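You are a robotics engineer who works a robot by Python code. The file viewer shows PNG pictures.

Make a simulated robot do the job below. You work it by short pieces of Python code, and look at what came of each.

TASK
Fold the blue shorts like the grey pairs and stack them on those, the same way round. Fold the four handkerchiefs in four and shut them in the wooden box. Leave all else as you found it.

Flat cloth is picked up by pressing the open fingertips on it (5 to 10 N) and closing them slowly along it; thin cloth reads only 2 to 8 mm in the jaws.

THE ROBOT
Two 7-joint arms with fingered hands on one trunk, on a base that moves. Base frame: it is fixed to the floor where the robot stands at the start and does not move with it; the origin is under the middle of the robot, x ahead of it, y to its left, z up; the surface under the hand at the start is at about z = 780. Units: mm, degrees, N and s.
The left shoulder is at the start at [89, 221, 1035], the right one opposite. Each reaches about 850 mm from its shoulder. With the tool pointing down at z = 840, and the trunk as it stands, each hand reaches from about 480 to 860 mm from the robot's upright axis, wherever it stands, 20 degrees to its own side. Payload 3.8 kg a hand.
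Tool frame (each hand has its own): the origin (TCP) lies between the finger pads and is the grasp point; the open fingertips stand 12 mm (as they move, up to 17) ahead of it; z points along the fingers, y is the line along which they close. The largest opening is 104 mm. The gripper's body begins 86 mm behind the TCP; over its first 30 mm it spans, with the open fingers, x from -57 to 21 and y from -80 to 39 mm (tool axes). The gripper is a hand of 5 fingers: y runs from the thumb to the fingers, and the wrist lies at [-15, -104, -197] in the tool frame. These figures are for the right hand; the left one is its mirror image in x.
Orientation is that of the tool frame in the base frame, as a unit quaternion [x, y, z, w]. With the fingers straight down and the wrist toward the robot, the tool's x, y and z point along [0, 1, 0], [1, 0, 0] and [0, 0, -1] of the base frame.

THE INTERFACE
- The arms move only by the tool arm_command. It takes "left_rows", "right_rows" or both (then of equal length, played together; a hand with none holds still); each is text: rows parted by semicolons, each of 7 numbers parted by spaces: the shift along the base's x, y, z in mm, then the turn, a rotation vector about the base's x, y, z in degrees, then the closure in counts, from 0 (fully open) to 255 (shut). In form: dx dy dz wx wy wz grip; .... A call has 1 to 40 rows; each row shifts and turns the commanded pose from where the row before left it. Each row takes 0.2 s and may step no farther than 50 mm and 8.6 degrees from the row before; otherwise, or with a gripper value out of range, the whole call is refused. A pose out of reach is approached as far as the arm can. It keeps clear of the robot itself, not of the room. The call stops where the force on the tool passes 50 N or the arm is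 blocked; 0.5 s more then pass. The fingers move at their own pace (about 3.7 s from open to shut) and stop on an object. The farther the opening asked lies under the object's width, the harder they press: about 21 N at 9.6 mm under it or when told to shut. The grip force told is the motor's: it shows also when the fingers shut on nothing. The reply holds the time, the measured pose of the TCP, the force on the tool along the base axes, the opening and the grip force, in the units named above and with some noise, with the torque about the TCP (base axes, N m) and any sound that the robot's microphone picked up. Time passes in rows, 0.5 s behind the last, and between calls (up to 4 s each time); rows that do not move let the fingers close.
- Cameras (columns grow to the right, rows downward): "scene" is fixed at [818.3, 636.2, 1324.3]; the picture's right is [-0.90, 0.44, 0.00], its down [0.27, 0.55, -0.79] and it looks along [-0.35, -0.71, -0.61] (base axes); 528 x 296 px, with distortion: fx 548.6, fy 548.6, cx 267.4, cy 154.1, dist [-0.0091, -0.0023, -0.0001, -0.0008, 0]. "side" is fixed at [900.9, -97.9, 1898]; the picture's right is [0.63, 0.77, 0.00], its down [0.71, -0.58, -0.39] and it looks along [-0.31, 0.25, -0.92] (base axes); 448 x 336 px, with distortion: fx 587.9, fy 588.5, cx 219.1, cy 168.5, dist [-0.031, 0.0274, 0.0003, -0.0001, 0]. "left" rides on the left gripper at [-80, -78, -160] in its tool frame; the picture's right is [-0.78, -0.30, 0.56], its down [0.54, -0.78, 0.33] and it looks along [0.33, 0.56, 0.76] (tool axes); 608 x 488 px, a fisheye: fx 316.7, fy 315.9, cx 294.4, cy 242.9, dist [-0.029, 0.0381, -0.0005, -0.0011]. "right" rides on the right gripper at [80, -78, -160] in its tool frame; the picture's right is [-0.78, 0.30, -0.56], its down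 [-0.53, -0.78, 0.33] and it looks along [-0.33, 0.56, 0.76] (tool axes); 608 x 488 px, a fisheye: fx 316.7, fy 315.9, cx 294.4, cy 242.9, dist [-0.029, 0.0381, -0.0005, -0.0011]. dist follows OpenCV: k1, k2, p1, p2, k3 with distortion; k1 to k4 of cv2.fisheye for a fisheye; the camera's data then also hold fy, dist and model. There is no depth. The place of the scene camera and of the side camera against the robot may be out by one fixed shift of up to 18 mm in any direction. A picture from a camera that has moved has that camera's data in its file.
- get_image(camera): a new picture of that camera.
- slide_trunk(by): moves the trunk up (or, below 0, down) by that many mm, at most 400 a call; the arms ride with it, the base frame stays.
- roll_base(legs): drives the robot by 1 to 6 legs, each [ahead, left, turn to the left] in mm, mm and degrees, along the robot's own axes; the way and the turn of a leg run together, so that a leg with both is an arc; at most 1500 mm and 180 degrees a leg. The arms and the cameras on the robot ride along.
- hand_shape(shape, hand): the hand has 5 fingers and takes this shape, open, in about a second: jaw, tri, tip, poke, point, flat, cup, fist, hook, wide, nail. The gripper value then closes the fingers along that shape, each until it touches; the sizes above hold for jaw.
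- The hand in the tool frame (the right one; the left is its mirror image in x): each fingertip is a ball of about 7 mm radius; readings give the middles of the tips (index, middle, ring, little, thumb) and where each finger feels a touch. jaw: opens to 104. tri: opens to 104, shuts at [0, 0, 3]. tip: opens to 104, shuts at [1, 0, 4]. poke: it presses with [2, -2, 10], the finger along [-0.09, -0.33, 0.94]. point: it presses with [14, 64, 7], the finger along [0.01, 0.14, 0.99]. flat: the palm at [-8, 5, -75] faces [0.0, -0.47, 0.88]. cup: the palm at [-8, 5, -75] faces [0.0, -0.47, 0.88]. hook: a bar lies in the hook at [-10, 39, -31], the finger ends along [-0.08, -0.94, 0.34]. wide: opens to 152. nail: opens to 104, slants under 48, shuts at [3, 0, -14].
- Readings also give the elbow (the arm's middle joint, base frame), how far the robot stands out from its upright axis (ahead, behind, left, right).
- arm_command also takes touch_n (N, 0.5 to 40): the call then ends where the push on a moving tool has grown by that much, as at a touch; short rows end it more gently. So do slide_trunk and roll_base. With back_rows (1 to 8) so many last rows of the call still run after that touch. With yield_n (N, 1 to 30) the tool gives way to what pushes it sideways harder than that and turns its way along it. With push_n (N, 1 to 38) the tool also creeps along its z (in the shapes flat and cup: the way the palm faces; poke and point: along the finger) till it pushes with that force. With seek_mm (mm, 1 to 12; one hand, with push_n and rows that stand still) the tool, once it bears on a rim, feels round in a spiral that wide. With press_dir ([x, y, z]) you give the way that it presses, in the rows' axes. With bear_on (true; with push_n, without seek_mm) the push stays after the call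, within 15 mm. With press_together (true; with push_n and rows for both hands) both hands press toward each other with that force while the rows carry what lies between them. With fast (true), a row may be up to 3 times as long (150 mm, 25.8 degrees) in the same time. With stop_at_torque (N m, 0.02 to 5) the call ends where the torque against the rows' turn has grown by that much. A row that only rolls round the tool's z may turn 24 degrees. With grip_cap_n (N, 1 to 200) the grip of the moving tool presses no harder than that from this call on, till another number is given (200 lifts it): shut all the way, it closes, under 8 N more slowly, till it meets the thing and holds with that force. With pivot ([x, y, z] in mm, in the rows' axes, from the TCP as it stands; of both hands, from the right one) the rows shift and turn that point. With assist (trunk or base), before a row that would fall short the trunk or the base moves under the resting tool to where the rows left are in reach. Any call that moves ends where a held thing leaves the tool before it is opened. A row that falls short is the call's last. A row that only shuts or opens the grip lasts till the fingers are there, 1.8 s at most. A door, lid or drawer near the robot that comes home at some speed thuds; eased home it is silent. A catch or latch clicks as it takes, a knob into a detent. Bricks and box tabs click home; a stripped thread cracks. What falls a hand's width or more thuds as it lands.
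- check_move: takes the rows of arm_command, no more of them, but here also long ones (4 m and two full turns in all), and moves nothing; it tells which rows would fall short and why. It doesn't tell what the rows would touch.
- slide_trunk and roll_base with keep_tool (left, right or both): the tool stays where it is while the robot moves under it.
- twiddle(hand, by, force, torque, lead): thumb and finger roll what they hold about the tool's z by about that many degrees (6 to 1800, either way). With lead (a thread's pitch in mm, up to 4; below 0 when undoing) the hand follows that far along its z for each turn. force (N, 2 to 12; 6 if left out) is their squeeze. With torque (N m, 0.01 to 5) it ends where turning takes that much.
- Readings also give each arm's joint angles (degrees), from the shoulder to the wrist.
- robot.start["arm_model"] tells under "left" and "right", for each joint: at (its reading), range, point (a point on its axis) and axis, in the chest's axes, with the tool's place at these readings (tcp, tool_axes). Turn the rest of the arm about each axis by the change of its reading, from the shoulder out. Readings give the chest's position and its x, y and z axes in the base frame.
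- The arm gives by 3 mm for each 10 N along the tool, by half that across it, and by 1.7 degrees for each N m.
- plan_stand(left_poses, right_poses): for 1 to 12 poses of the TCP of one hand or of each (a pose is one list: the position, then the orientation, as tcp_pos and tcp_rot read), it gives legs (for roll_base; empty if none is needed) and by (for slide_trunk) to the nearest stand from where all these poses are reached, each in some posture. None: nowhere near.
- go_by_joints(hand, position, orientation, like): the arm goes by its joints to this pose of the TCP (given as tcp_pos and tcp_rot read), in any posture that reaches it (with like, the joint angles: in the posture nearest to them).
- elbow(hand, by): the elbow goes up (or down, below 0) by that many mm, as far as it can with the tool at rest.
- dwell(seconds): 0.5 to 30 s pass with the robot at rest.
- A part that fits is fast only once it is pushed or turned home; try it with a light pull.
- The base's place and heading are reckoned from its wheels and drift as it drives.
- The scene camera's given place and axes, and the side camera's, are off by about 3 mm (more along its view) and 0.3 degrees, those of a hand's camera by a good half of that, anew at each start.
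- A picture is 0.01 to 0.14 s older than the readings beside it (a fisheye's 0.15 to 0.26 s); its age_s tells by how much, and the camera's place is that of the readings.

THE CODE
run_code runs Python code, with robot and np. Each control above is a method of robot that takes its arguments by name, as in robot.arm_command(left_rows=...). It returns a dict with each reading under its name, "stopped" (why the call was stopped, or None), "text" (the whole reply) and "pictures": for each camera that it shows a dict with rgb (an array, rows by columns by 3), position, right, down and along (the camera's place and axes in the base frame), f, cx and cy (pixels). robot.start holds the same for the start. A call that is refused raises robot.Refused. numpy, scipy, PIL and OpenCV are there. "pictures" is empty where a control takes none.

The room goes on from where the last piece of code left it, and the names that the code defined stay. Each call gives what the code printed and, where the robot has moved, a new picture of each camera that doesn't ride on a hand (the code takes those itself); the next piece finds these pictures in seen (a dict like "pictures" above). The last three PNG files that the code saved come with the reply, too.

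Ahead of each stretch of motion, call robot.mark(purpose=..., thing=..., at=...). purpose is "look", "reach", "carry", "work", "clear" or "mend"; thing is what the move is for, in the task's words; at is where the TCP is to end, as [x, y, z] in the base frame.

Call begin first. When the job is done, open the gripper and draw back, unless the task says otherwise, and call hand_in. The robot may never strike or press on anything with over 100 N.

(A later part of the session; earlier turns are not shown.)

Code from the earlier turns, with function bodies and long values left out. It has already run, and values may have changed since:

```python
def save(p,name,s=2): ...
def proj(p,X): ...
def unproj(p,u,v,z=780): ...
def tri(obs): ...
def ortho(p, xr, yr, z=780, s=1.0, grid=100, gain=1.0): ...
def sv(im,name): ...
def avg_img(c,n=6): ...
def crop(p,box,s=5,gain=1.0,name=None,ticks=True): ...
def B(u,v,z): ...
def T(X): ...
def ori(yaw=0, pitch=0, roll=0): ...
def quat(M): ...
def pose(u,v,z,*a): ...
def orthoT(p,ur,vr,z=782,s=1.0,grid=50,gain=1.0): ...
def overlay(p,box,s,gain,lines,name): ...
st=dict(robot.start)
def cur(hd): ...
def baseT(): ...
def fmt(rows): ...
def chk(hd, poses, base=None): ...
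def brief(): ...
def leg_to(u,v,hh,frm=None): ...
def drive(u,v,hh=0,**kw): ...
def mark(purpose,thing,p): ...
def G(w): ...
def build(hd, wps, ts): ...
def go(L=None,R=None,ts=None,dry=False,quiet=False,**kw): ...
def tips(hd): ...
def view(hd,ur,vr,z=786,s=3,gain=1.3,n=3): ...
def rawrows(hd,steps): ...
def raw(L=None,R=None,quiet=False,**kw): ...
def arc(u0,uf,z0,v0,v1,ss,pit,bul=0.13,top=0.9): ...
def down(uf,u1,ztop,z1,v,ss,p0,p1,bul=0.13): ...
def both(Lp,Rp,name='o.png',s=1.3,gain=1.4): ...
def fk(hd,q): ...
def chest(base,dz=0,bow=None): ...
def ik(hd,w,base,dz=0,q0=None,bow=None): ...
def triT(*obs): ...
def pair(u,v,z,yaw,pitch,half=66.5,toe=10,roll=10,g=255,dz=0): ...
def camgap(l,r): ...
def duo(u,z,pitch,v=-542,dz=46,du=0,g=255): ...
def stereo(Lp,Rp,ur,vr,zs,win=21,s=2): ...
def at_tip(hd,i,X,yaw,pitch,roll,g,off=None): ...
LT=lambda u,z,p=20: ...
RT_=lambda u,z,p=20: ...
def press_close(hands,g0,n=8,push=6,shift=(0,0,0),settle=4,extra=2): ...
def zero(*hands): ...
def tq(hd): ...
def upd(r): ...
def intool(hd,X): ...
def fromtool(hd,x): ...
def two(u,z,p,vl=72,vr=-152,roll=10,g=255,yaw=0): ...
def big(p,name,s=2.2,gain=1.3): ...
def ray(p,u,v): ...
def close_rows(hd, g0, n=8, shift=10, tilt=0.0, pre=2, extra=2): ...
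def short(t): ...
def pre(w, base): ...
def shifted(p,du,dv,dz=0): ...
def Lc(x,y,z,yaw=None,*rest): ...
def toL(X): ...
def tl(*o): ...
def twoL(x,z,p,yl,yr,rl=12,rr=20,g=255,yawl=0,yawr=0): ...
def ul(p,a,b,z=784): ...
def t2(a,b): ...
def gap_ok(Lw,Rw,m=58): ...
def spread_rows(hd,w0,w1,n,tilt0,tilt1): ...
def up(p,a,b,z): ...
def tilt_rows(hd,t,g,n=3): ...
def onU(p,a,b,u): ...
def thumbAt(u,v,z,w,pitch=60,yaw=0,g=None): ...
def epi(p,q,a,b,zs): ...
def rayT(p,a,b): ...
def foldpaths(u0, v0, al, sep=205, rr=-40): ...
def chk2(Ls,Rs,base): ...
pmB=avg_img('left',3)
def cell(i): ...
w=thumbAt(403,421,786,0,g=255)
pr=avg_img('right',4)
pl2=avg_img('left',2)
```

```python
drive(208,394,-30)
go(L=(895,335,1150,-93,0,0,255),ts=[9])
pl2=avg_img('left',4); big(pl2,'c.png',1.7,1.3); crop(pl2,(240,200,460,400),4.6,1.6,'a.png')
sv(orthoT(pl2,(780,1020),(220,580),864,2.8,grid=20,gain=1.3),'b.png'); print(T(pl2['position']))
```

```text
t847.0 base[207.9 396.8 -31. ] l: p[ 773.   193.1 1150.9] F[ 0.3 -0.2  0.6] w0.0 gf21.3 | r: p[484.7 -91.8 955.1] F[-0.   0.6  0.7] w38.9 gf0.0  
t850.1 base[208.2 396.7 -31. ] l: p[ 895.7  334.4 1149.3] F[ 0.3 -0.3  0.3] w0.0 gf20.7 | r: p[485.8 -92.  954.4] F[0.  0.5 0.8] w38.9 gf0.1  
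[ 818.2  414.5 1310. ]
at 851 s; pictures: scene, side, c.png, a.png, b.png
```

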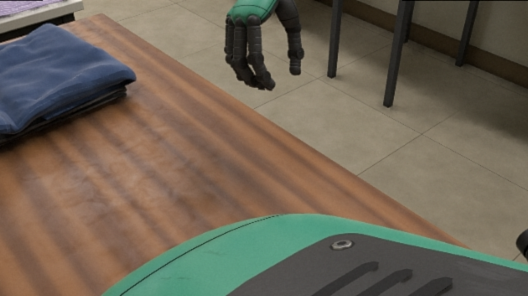

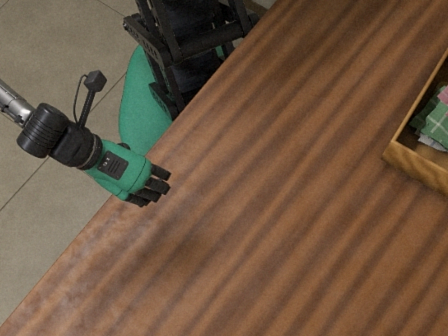

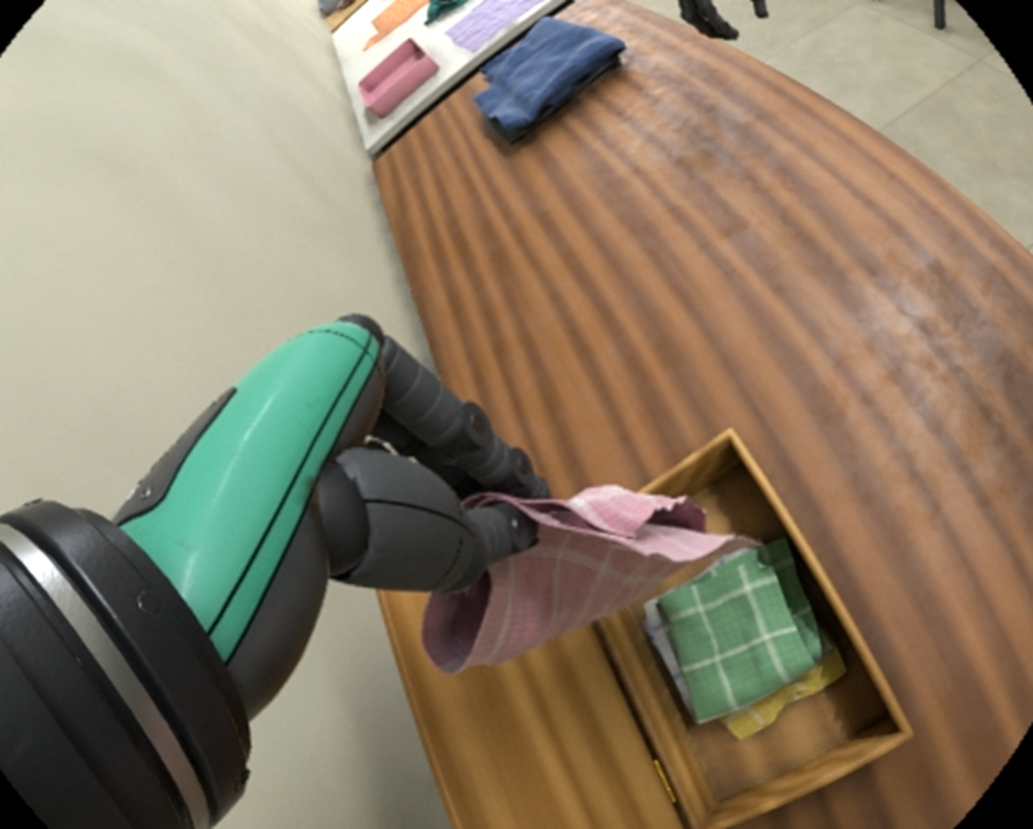

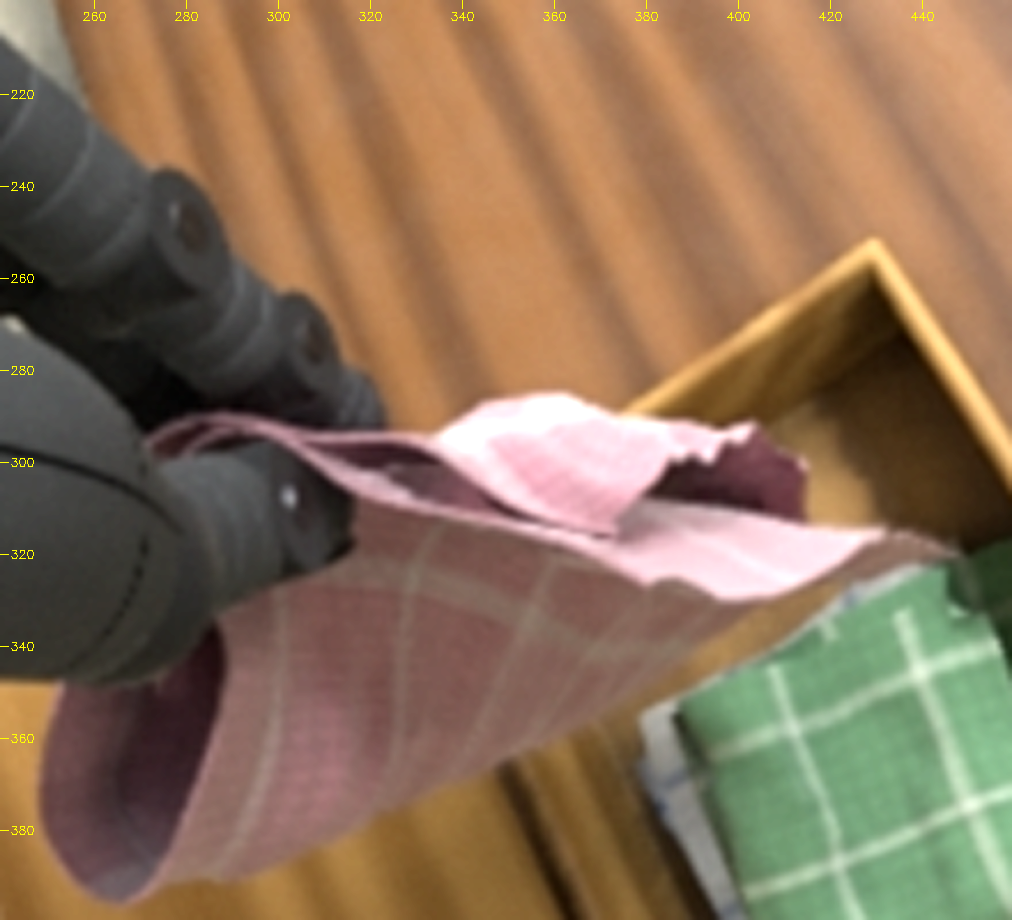

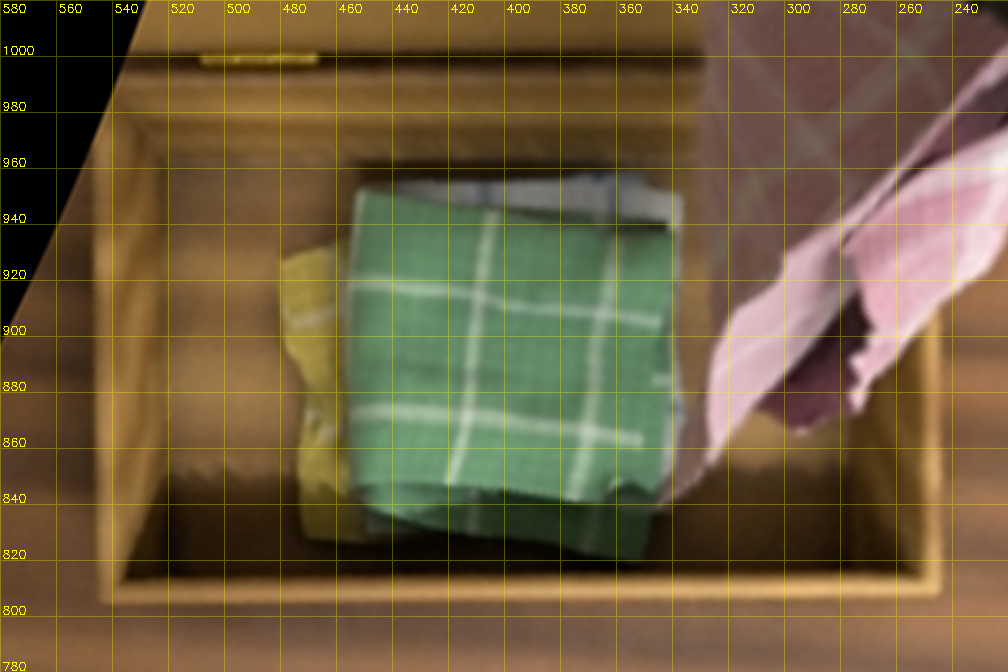

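```python
mark('work','pink handkerchief',(901,491,932))
go(L=[(898,316,1080,-94,0,0,255),(898,333,1054,-94,0,0,255),(898,371,1037,-94,-2,0,255),(899,419,1004,-93,-4,0,255),(900,465,963,-93,-7,0,255),(901,490,932,-92,-10,0,255)],ts=[6,9,12,16,20,24])
pl2=avg_img('left',4); big(pl2,'c.png',1.7,1.3)
sv(orthoT(pl2,(800,1000),(260,560),832,3.3,grid=20,gain=1.3),'b.png')
ps=avg_img('side',4); sv(orthoT(shifted(ps,-8,-24),(800,1000),(260,560),832,3.3,grid=20,gain=1.3),'a.png')
```

```text
t856.2 base[208.2 396.7 -31. ] l: p[900.8 490.4 932.2] F[ 0.5 -0.1  0.5] w0.0 gf20.9 | r: p[485.9 -91.7 954.6] F[0.1 0.4 0.7] w38.9 gf0.0
at 857 s; pictures: scene, side, c.png, b.png, a.png
```

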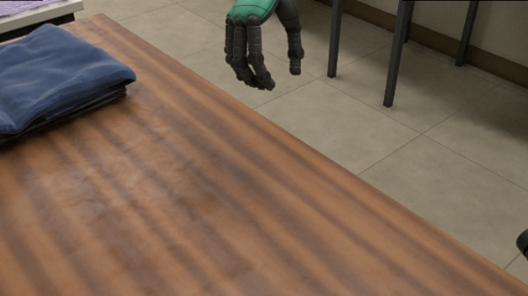

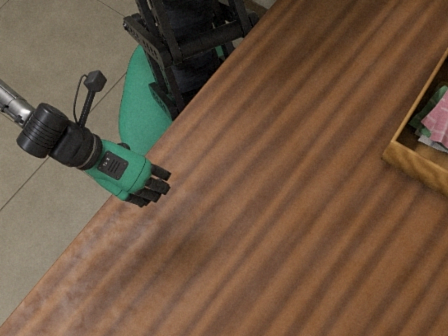

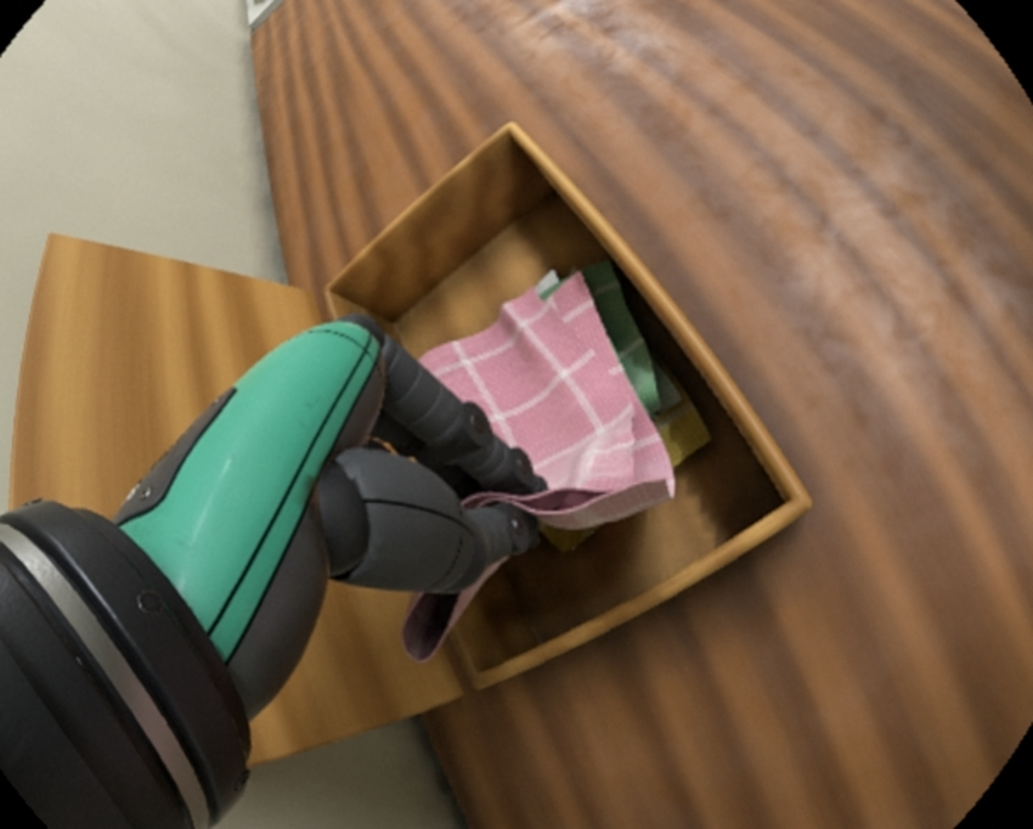

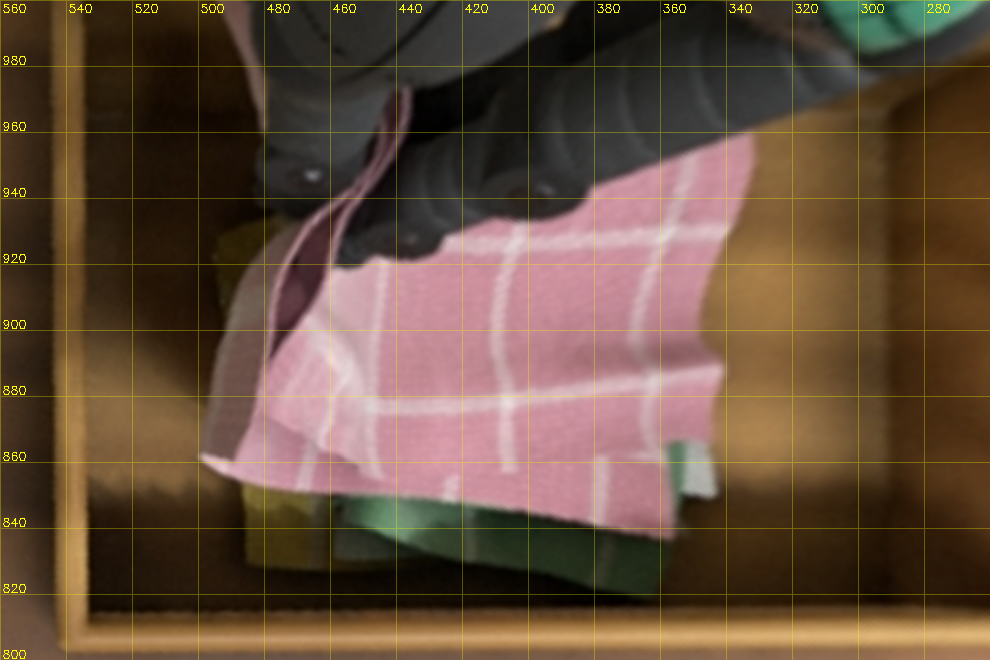

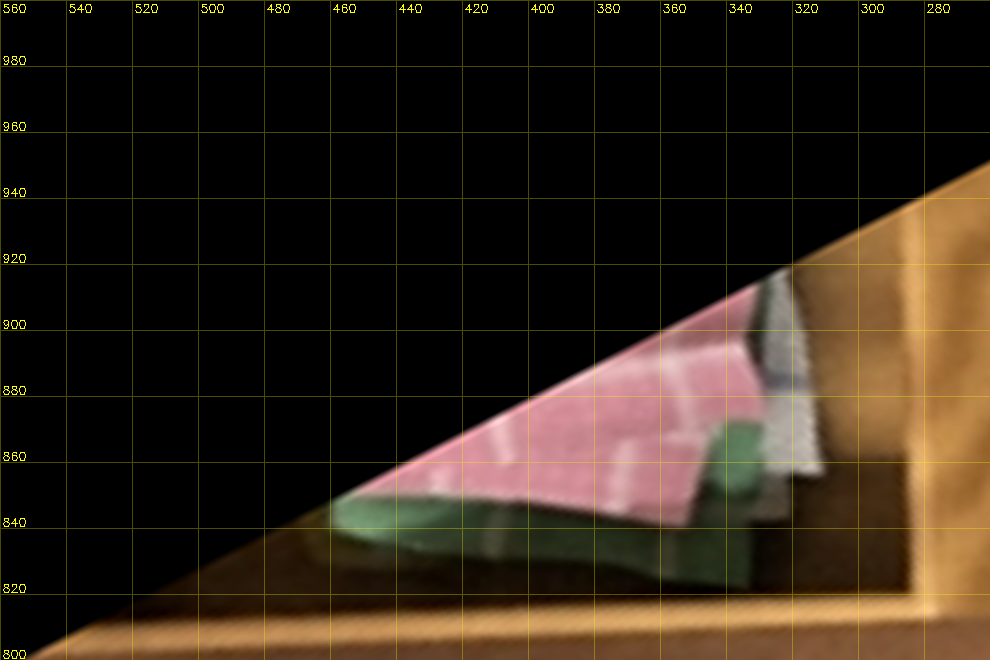

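```python
mark('work','pink handkerchief',(900,370,854))
go(L=[(900,453,926,-91,-16,0,255),(899,412,902,-90,-23,0,255),(899,384,873,-89,-27,0,255),(900,370,854,-89,-28,0,255)],ts=[3,7,11,14])
pl2=avg_img('left',4); big(pl2,'c.png',1.7,1.3)
sv(orthoT(pl2,(800,1000),(260,560),843,3.3,grid=20,gain=1.3),'b.png')
ps=avg_img('side',4); sv(orthoT(shifted(ps,-8,-22),(800,1000),(260,560),843,3.3,grid=20,gain=1.3),'a.png')
```

```text
t859.9 base[208.2 396.7 -31. ] l: p[900.5 369.8 854. ] F[ 1.1 -1.1  0.7] w0.0 gf21.7 | r: p[485.8 -91.9 954.5] F[0.  0.5 0.5] w38.9 gf0.2
at 860 s; pictures: scene, side, c.png, b.png, a.png
```

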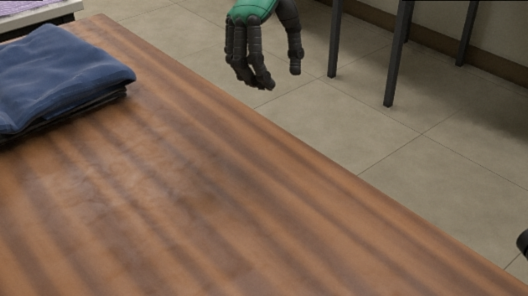

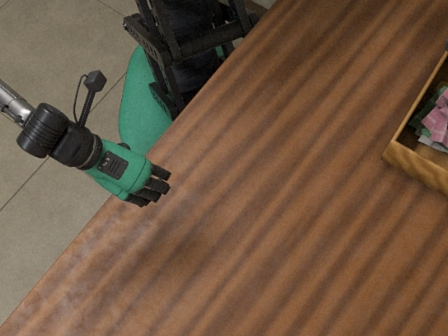

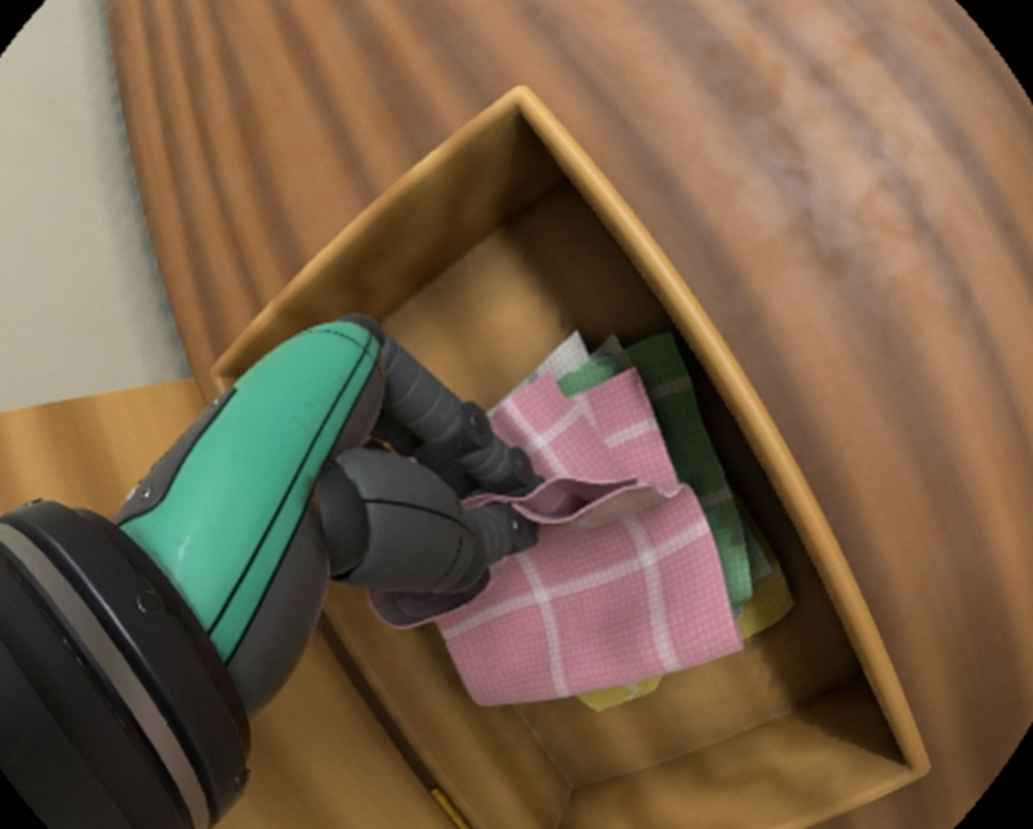

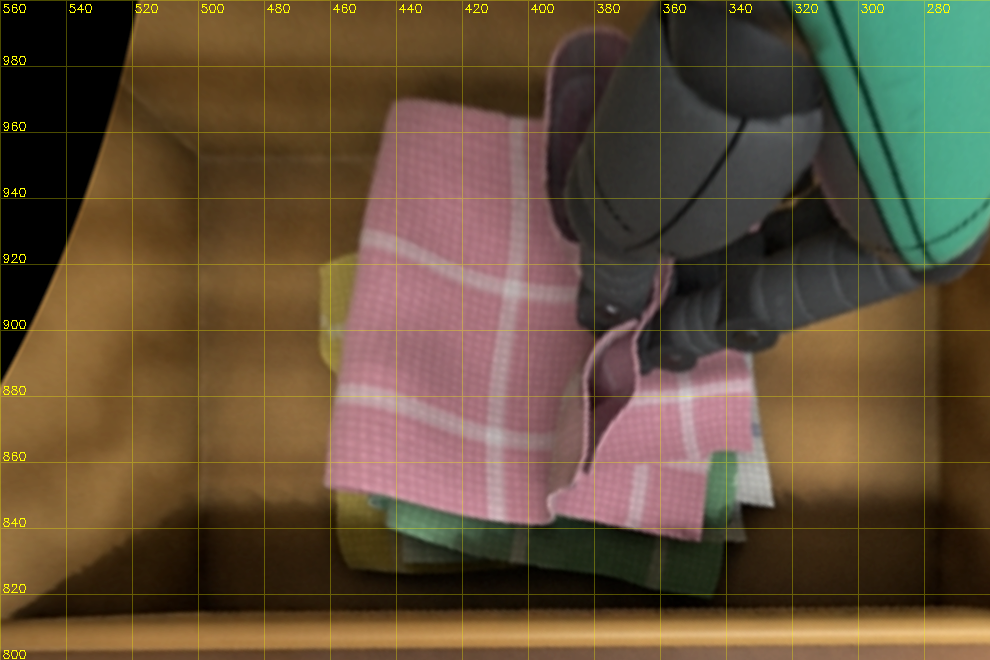

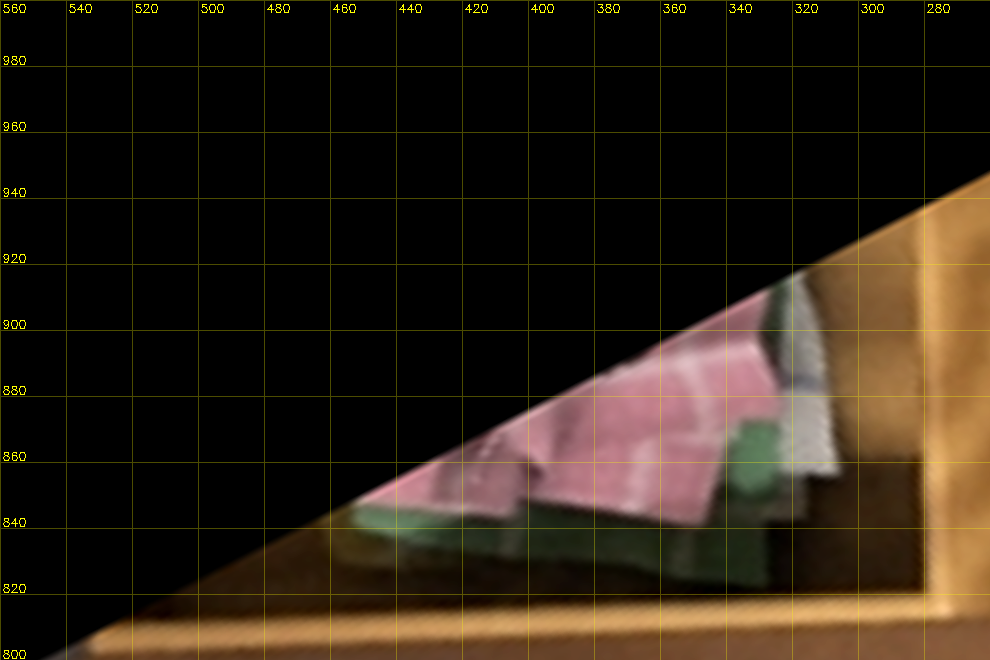

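```python
mark('clear','pink handkerchief',(885,350,975))
go(L=[(901,366,851,-89,-28,0,255),(901,356,854,-89,-28,0,G(24)),(901,336,862,-89,-25,0,G(36)),(901,328,902,-89,-15,0,G(40)),(885,350,975,-85,0,0,G(36))],ts=[2,6,9,12,17])
pl2=avg_img('left',4); big(pl2,'c.png',1.7,1.3); pkA=pl2
sv(orthoT(pl2,(800,1000),(260,560),845,3.3,grid=20,gain=1.3),'b.png')
ps=avg_img('side',4); sv(orthoT(shifted(ps,-8,-22),(800,1000),(260,560),845,3.3,grid=20,gain=1.3),'a.png')
```

```text
t863.7 base[208.2 396.7 -31. ] l: p[884.3 350.1 975.1] F[ 0.4 -0.   0.7] w37.8 gf0.1 | r: p[485.6 -91.8 954.7] F[0.  0.5 0.7] w38.9 gf0.0
at 864 s; pictures: scene, side, c.png, b.png, a.png
```

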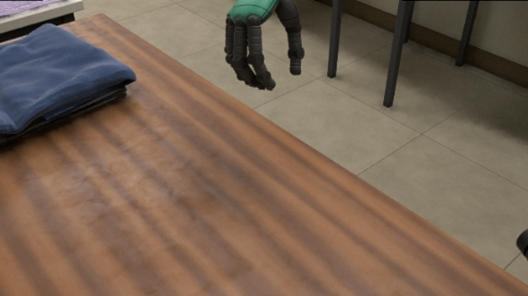

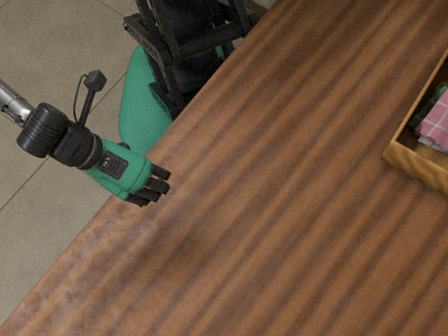

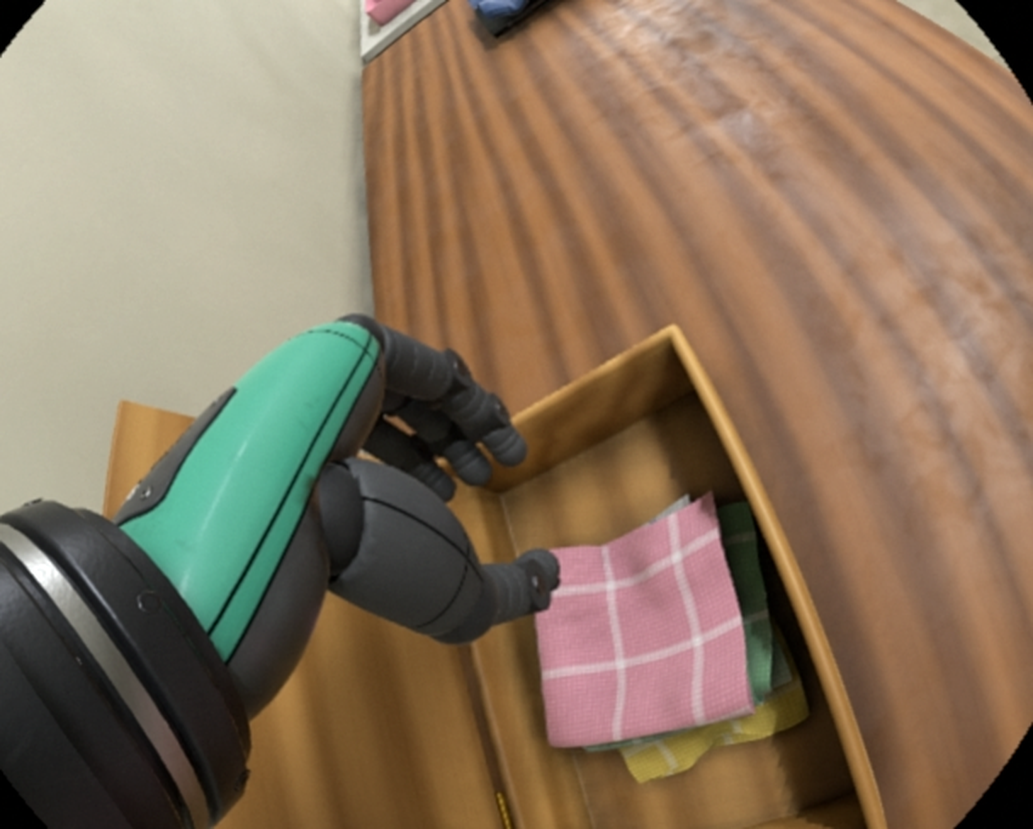

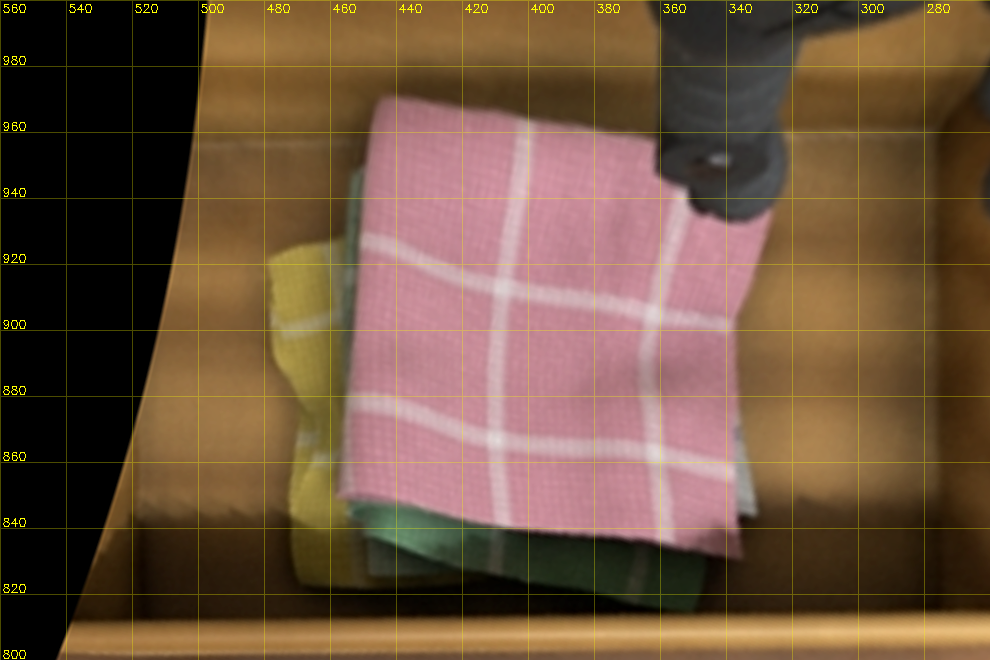

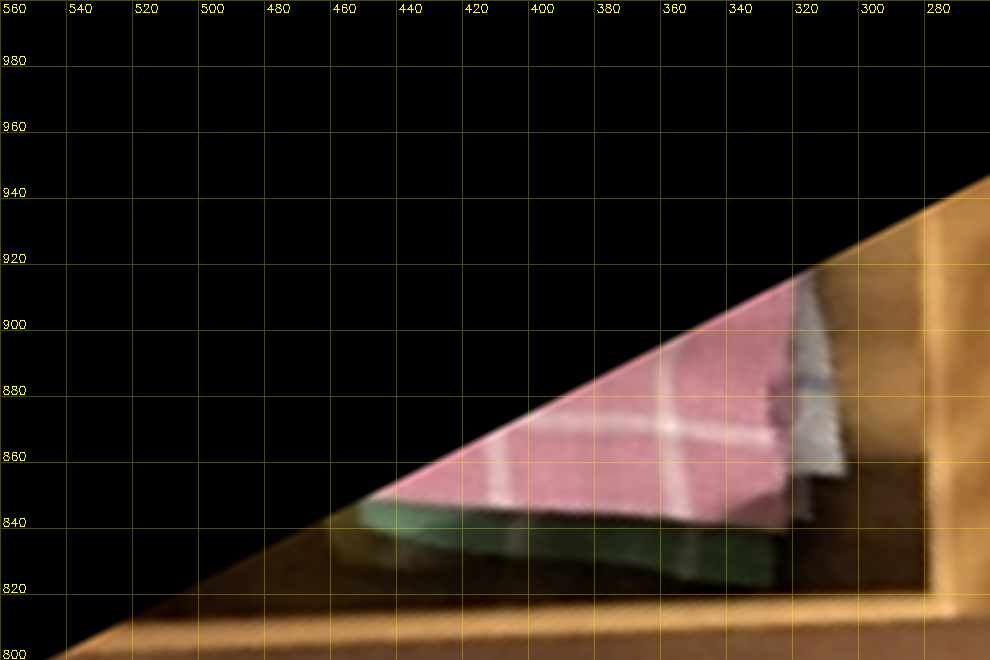

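```python
prOld=pr
prN=avg_img('right',5); big(prN,'a.png',1.7,1.3)
crop(prOld,(230,0,500,190),3.8,1.3,'b.png')
big(pmB,'c.png',1.7,1.3)
```

```text
at 864 s; pictures: a.png, b.png, c.png
```

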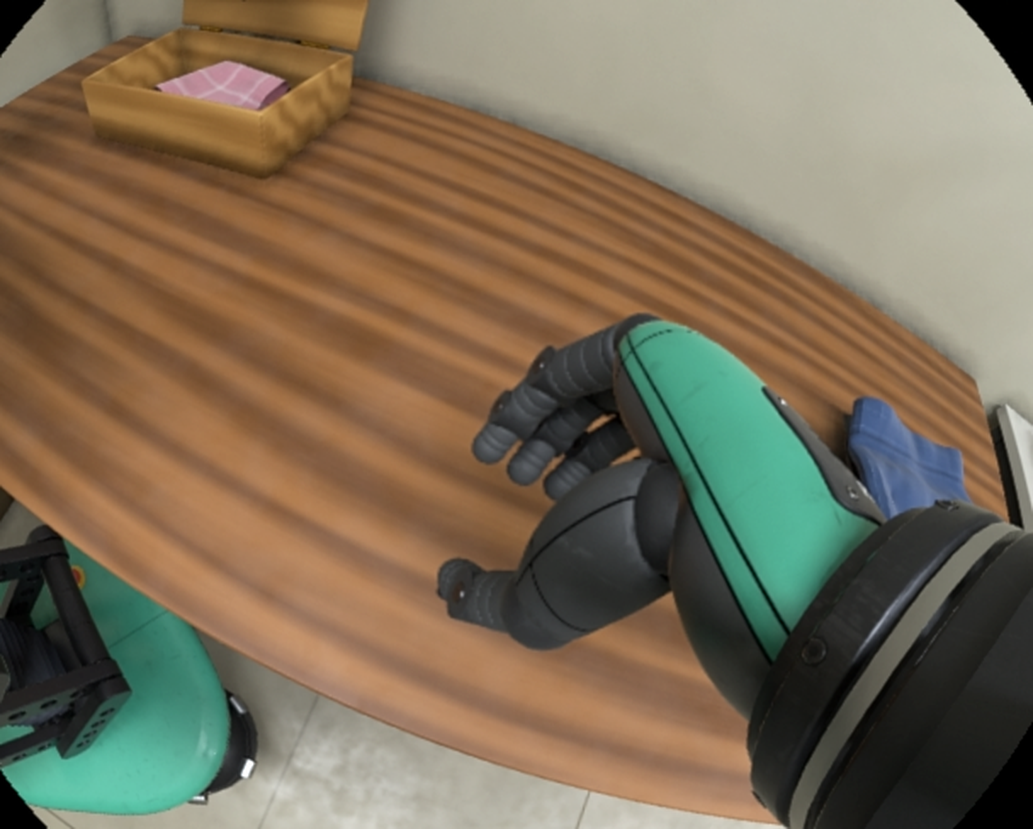

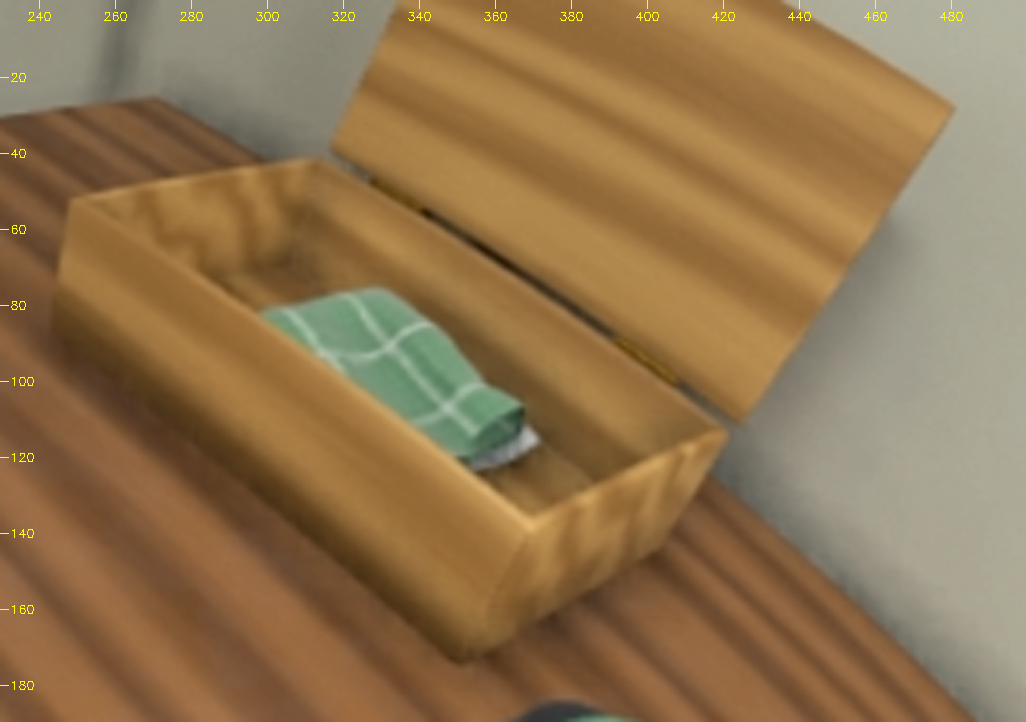

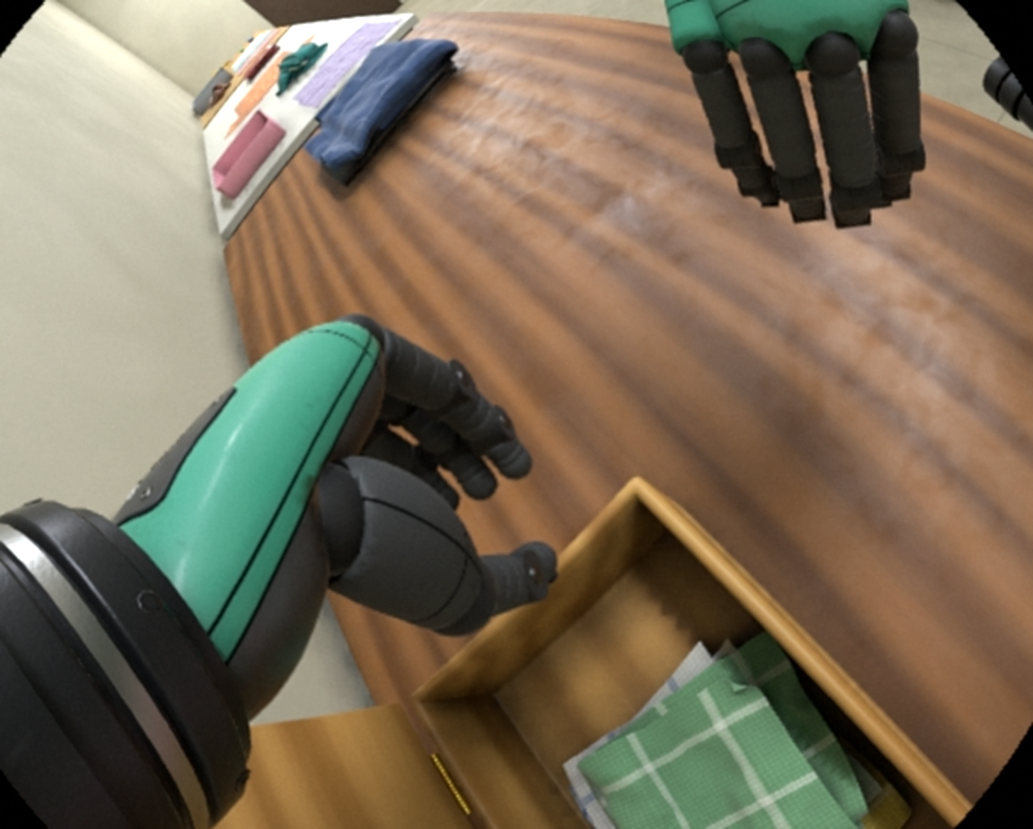

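```python
k=1/1.7
print('lid top right',triT((prOld,481,28.5),(pkA,121*k,402*k)))
print('lid low right',triT((prOld,425,110.5),(pmB,403*k,703*k)),triT((prN,357*k,50*k),(pmB,403*k,703*k)))
print('near right',triT((prOld,369,139),(pkA,672*k,325*k)),triT((pkA,672*k,325*k),(pmB,638*k,478*k)))
print('far right',triT((prOld,421,113.5),(pmB,413*k,695*k)))
print('hinge',triT((prOld,408,101),(pmB,433*k,755*k)),triT((prOld,391,89),(pmB,468*k,812*k)))
print('lid low left',triT((prOld,317,38.5),(prN,183*k,23*k)))
def lidw(th,v,pitch,r=188,g=G(26),H=(999,868),yaw=1.4,off=4):
    t=np.radians(th); d=np.array([-np.cos(t),np.sin(t)]); n=np.array([np.sin(t),np.cos(t)])
    q=np.array(H)+r*d+off*n
    return (q[0],v,q[1],yaw,pitch,0,g)
for v in (340,405,470):
    W=[(960,v,1120,-30,0,0,G(50)),(1055,v,1100,0,-5,0,G(50))]+[lidw(th,v,pt) for th,pt in[(105,-5),(90,5),(70,18),(50,32),(30,45),(15,54),(3,60)]]
    for base in (None,(170,397,-25),(140,397,-15)):
        print(v,base,short(chk('left',[w[:6] for w in W],base))[:200])
print(np.round(W))
```

```text
lid top right (array([1034. ,  254.2, 1073.7]), array([0.8, 0.8]))
lid low right (array([990.8, 255.7, 883.1]), array([3.2, 3.2])) (array([1002.7,  250. ,  871.8]), array([4.7, 4.7]))
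near right (array([806.3, 250.4, 876.5]), array([2.3, 2.3])) (array([805.9, 267.6, 905.3]), array([0.5, 0.5]))
far right (array([983.3, 255.6, 877.9]), array([1., 1.]))
hinge (array([991.2, 292.5, 878.8]), array([0.4, 0.4])) (array([987.3, 332.1, 880.7]), array([1.5, 1.5]))
lid low left (array([1049.4,  596.5,  854.1]), array([1.7, 1.7]))
340 None left hand would fall short: row 2, 3 (row 2: the arm is stretched; short by 32.0 mm and 10.0 degrees; another posture of the arm reaches the last pose; with assist the robot looks for a place from whi
340 (170, 397, -25) left hand would fall short: row 2, 3, 4 (row 2: the arm is stretched; short by 91.0 mm and 29.0 degrees; another posture of the arm reaches the last pose; with assist the robot looks for a place from 
340 (140, 397, -15) left hand would fall short: row 1, 2, 3, 4, 5 (row 1: the arm is stretched; short by 86.0 mm and 11.0 degrees; another posture of the arm reaches the last pose; with assist the robot looks for a place
405 None left hand would fall short: row 2, 3 (row 2: the arm is stretched; short by 16.0 mm and 5.0 degrees; another posture of the arm reaches the last pose; with assist the robot looks for a place from whic
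405 (170, 397, -25) left hand would fall short: row 2, 3, 4 (row 2: the arm is stretched; short by 75.0 mm and 23.0 degrees; another posture of the arm reaches the last pose; with assist the robot looks for a place from 
405 (140, 397, -15) left hand would fall short: row 1, 2, 3, 4 (row 1: the arm is stretched; short by 64.0 mm and 9.0 degrees; another posture of the arm reaches the last pose; with assist the robot looks for a place fro
470 None left hand would fall short: row 2 (row 2: the arm is stretched; short by 6.0 mm and 2.0 degrees; another posture of the arm reaches the last pose; with assist the robot looks for a place from which th
470 (170, 397, -25) left hand would fall short: row 2, 3, 4 (row 2: the arm is stretched; short by 64.0 mm and 20.0 degrees; another posture of the arm reaches the last pose; with assist the robot looks for a place from 
470 (140, 397, -15) left hand would fall short: row 1, 2, 3, 4 (row 1: the arm is stretched; short by 51.0 mm and 9.0 degrees; another posture of the arm reaches the last pose; with assist the robot looks for a place fro
[[ 960.  470. 1120.  -30.    0.    0.  132.]
 [1055.  470. 1100.    0.   -5.    0.  132.]
 [1052.  470. 1049.    1.   -5.    0.  191.]
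 [1003.  470. 1056.    1.    5.    0.  191.]
 [ 938.  470. 1046.    1.   18.    0.  191.]
 [ 881.  470. 1015.    1.   32.    0.  191.]
 [ 838.  470.  965.    1.   45.    0.  191.]
 [ 818.  470.  921.    1.   54.    0.  191.]
 [ 811.  470.  882.    1.   60.    0.  191.]]
at 864 s; pictures: scene, side
```

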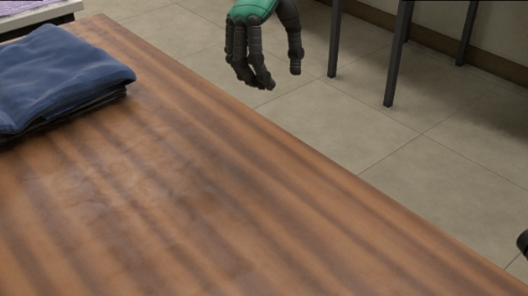

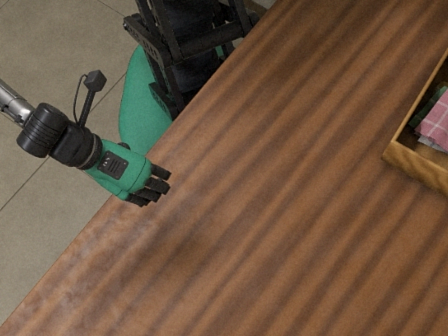

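```python
mark('reach','lid of the wooden box',(1040,450,1055))
go(L=[(905,385,1045,-55,3,0,G(42)),(950,430,1092,-18,8,0,G(48)),(990,450,1100,1,10,0,G(50))],ts=[5,11,15])
pA=avg_img('left',5); big(pA,'c.png',1.7,1.3); print(T(pA['position']),T(st['left_elbow']))
big(pkA,'b.png',1.7,1.3)
```

```text
t867.2 base[208.2 396.7 -31. ] l: p[ 989.9  449.8 1099.3] F[0.4 0.1 0.5] w49.7 gf0.1 | r: p[485.9 -92.  954.4] F[0.1 0.4 0.7] w38.9 gf0.0  
[ 885.9  368.5 1244.3] [ 649.2  616.3 1067.1]
at 867 s; pictures: scene, side, c.png, b.png
```

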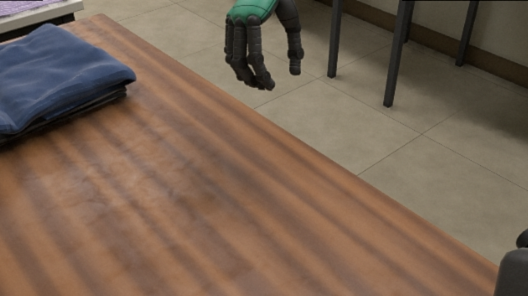

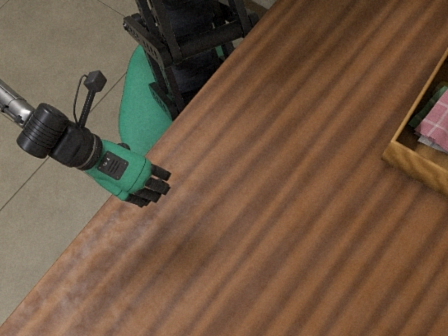

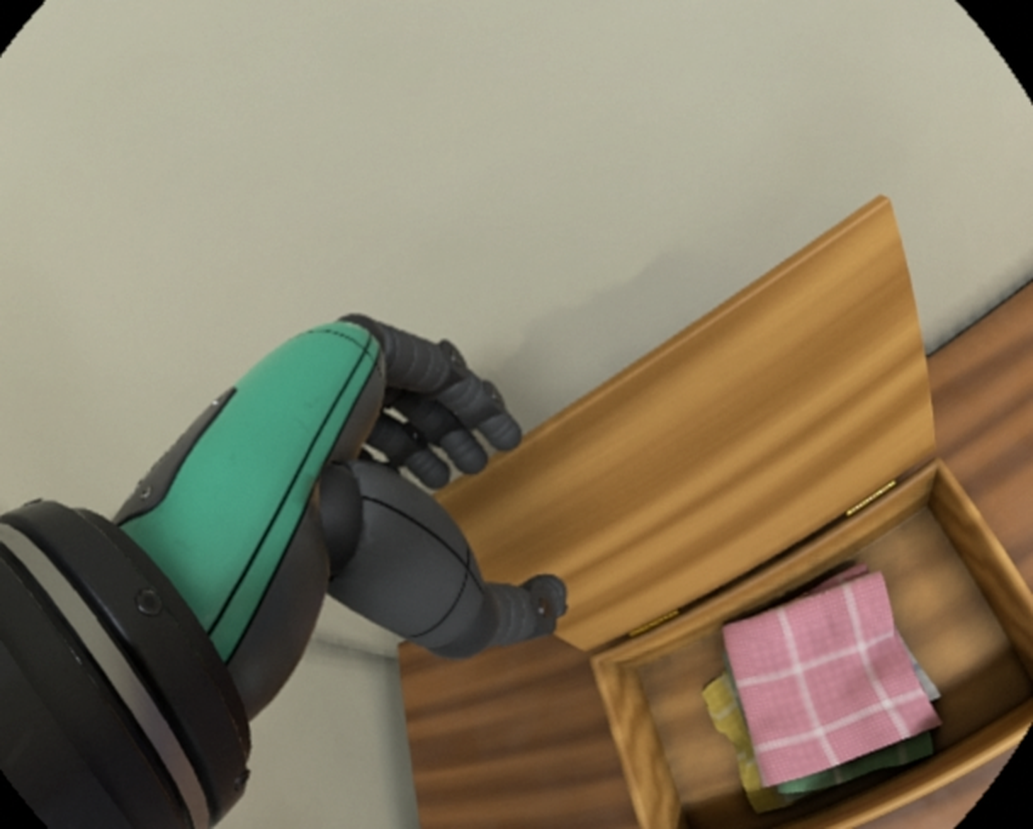

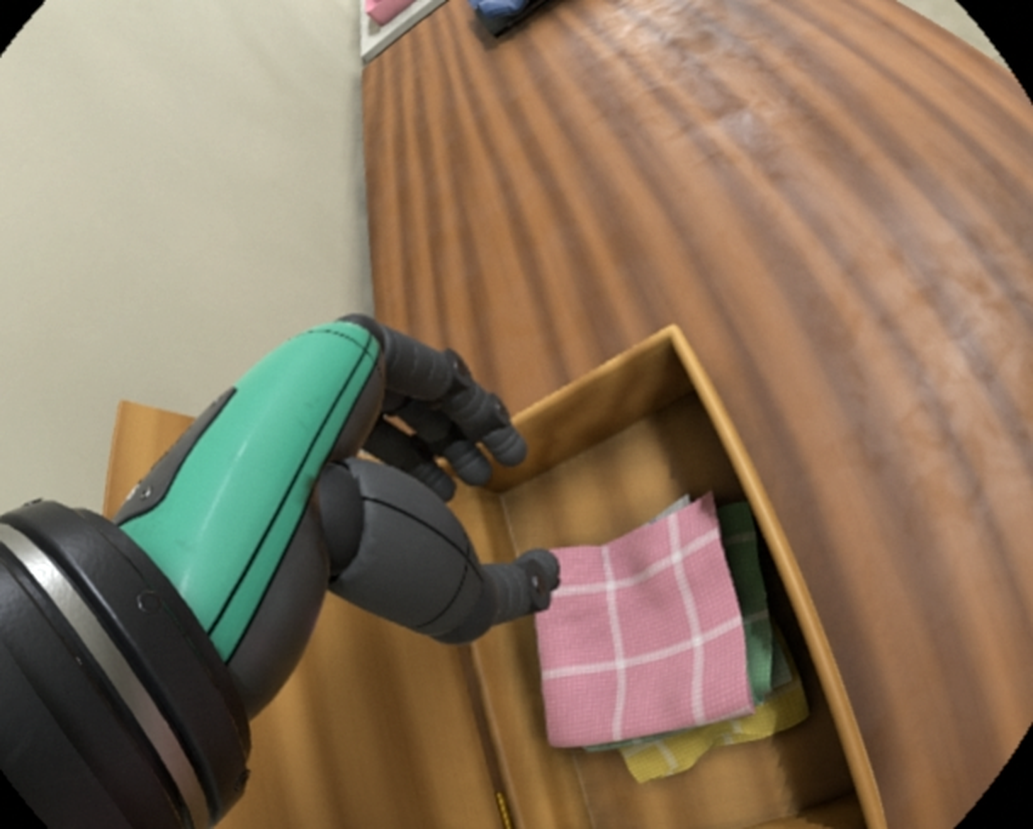

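```python
a=crop(pA,(490,95,560,150),8,1.3); b=crop(pA,(480,250,570,320),6.3,1.3); 
h=min(a.shape[0],b.shape[0]); sv(np.hstack([a[:h],b[:h]]),'a.png')
a=crop(pkA,(50,220,120,275),8,1.3); b=crop(pkA,(260,420,350,488),6.5,1.3); h=min(a.shape[0],b.shape[0]); sv(np.hstack([a[:h],b[:h]]),'b.png')
crop(pA,(320,330,430,410),8,1.3,'c.png')
```

```text
at 867 s; pictures: a.png, b.png, c.png
```

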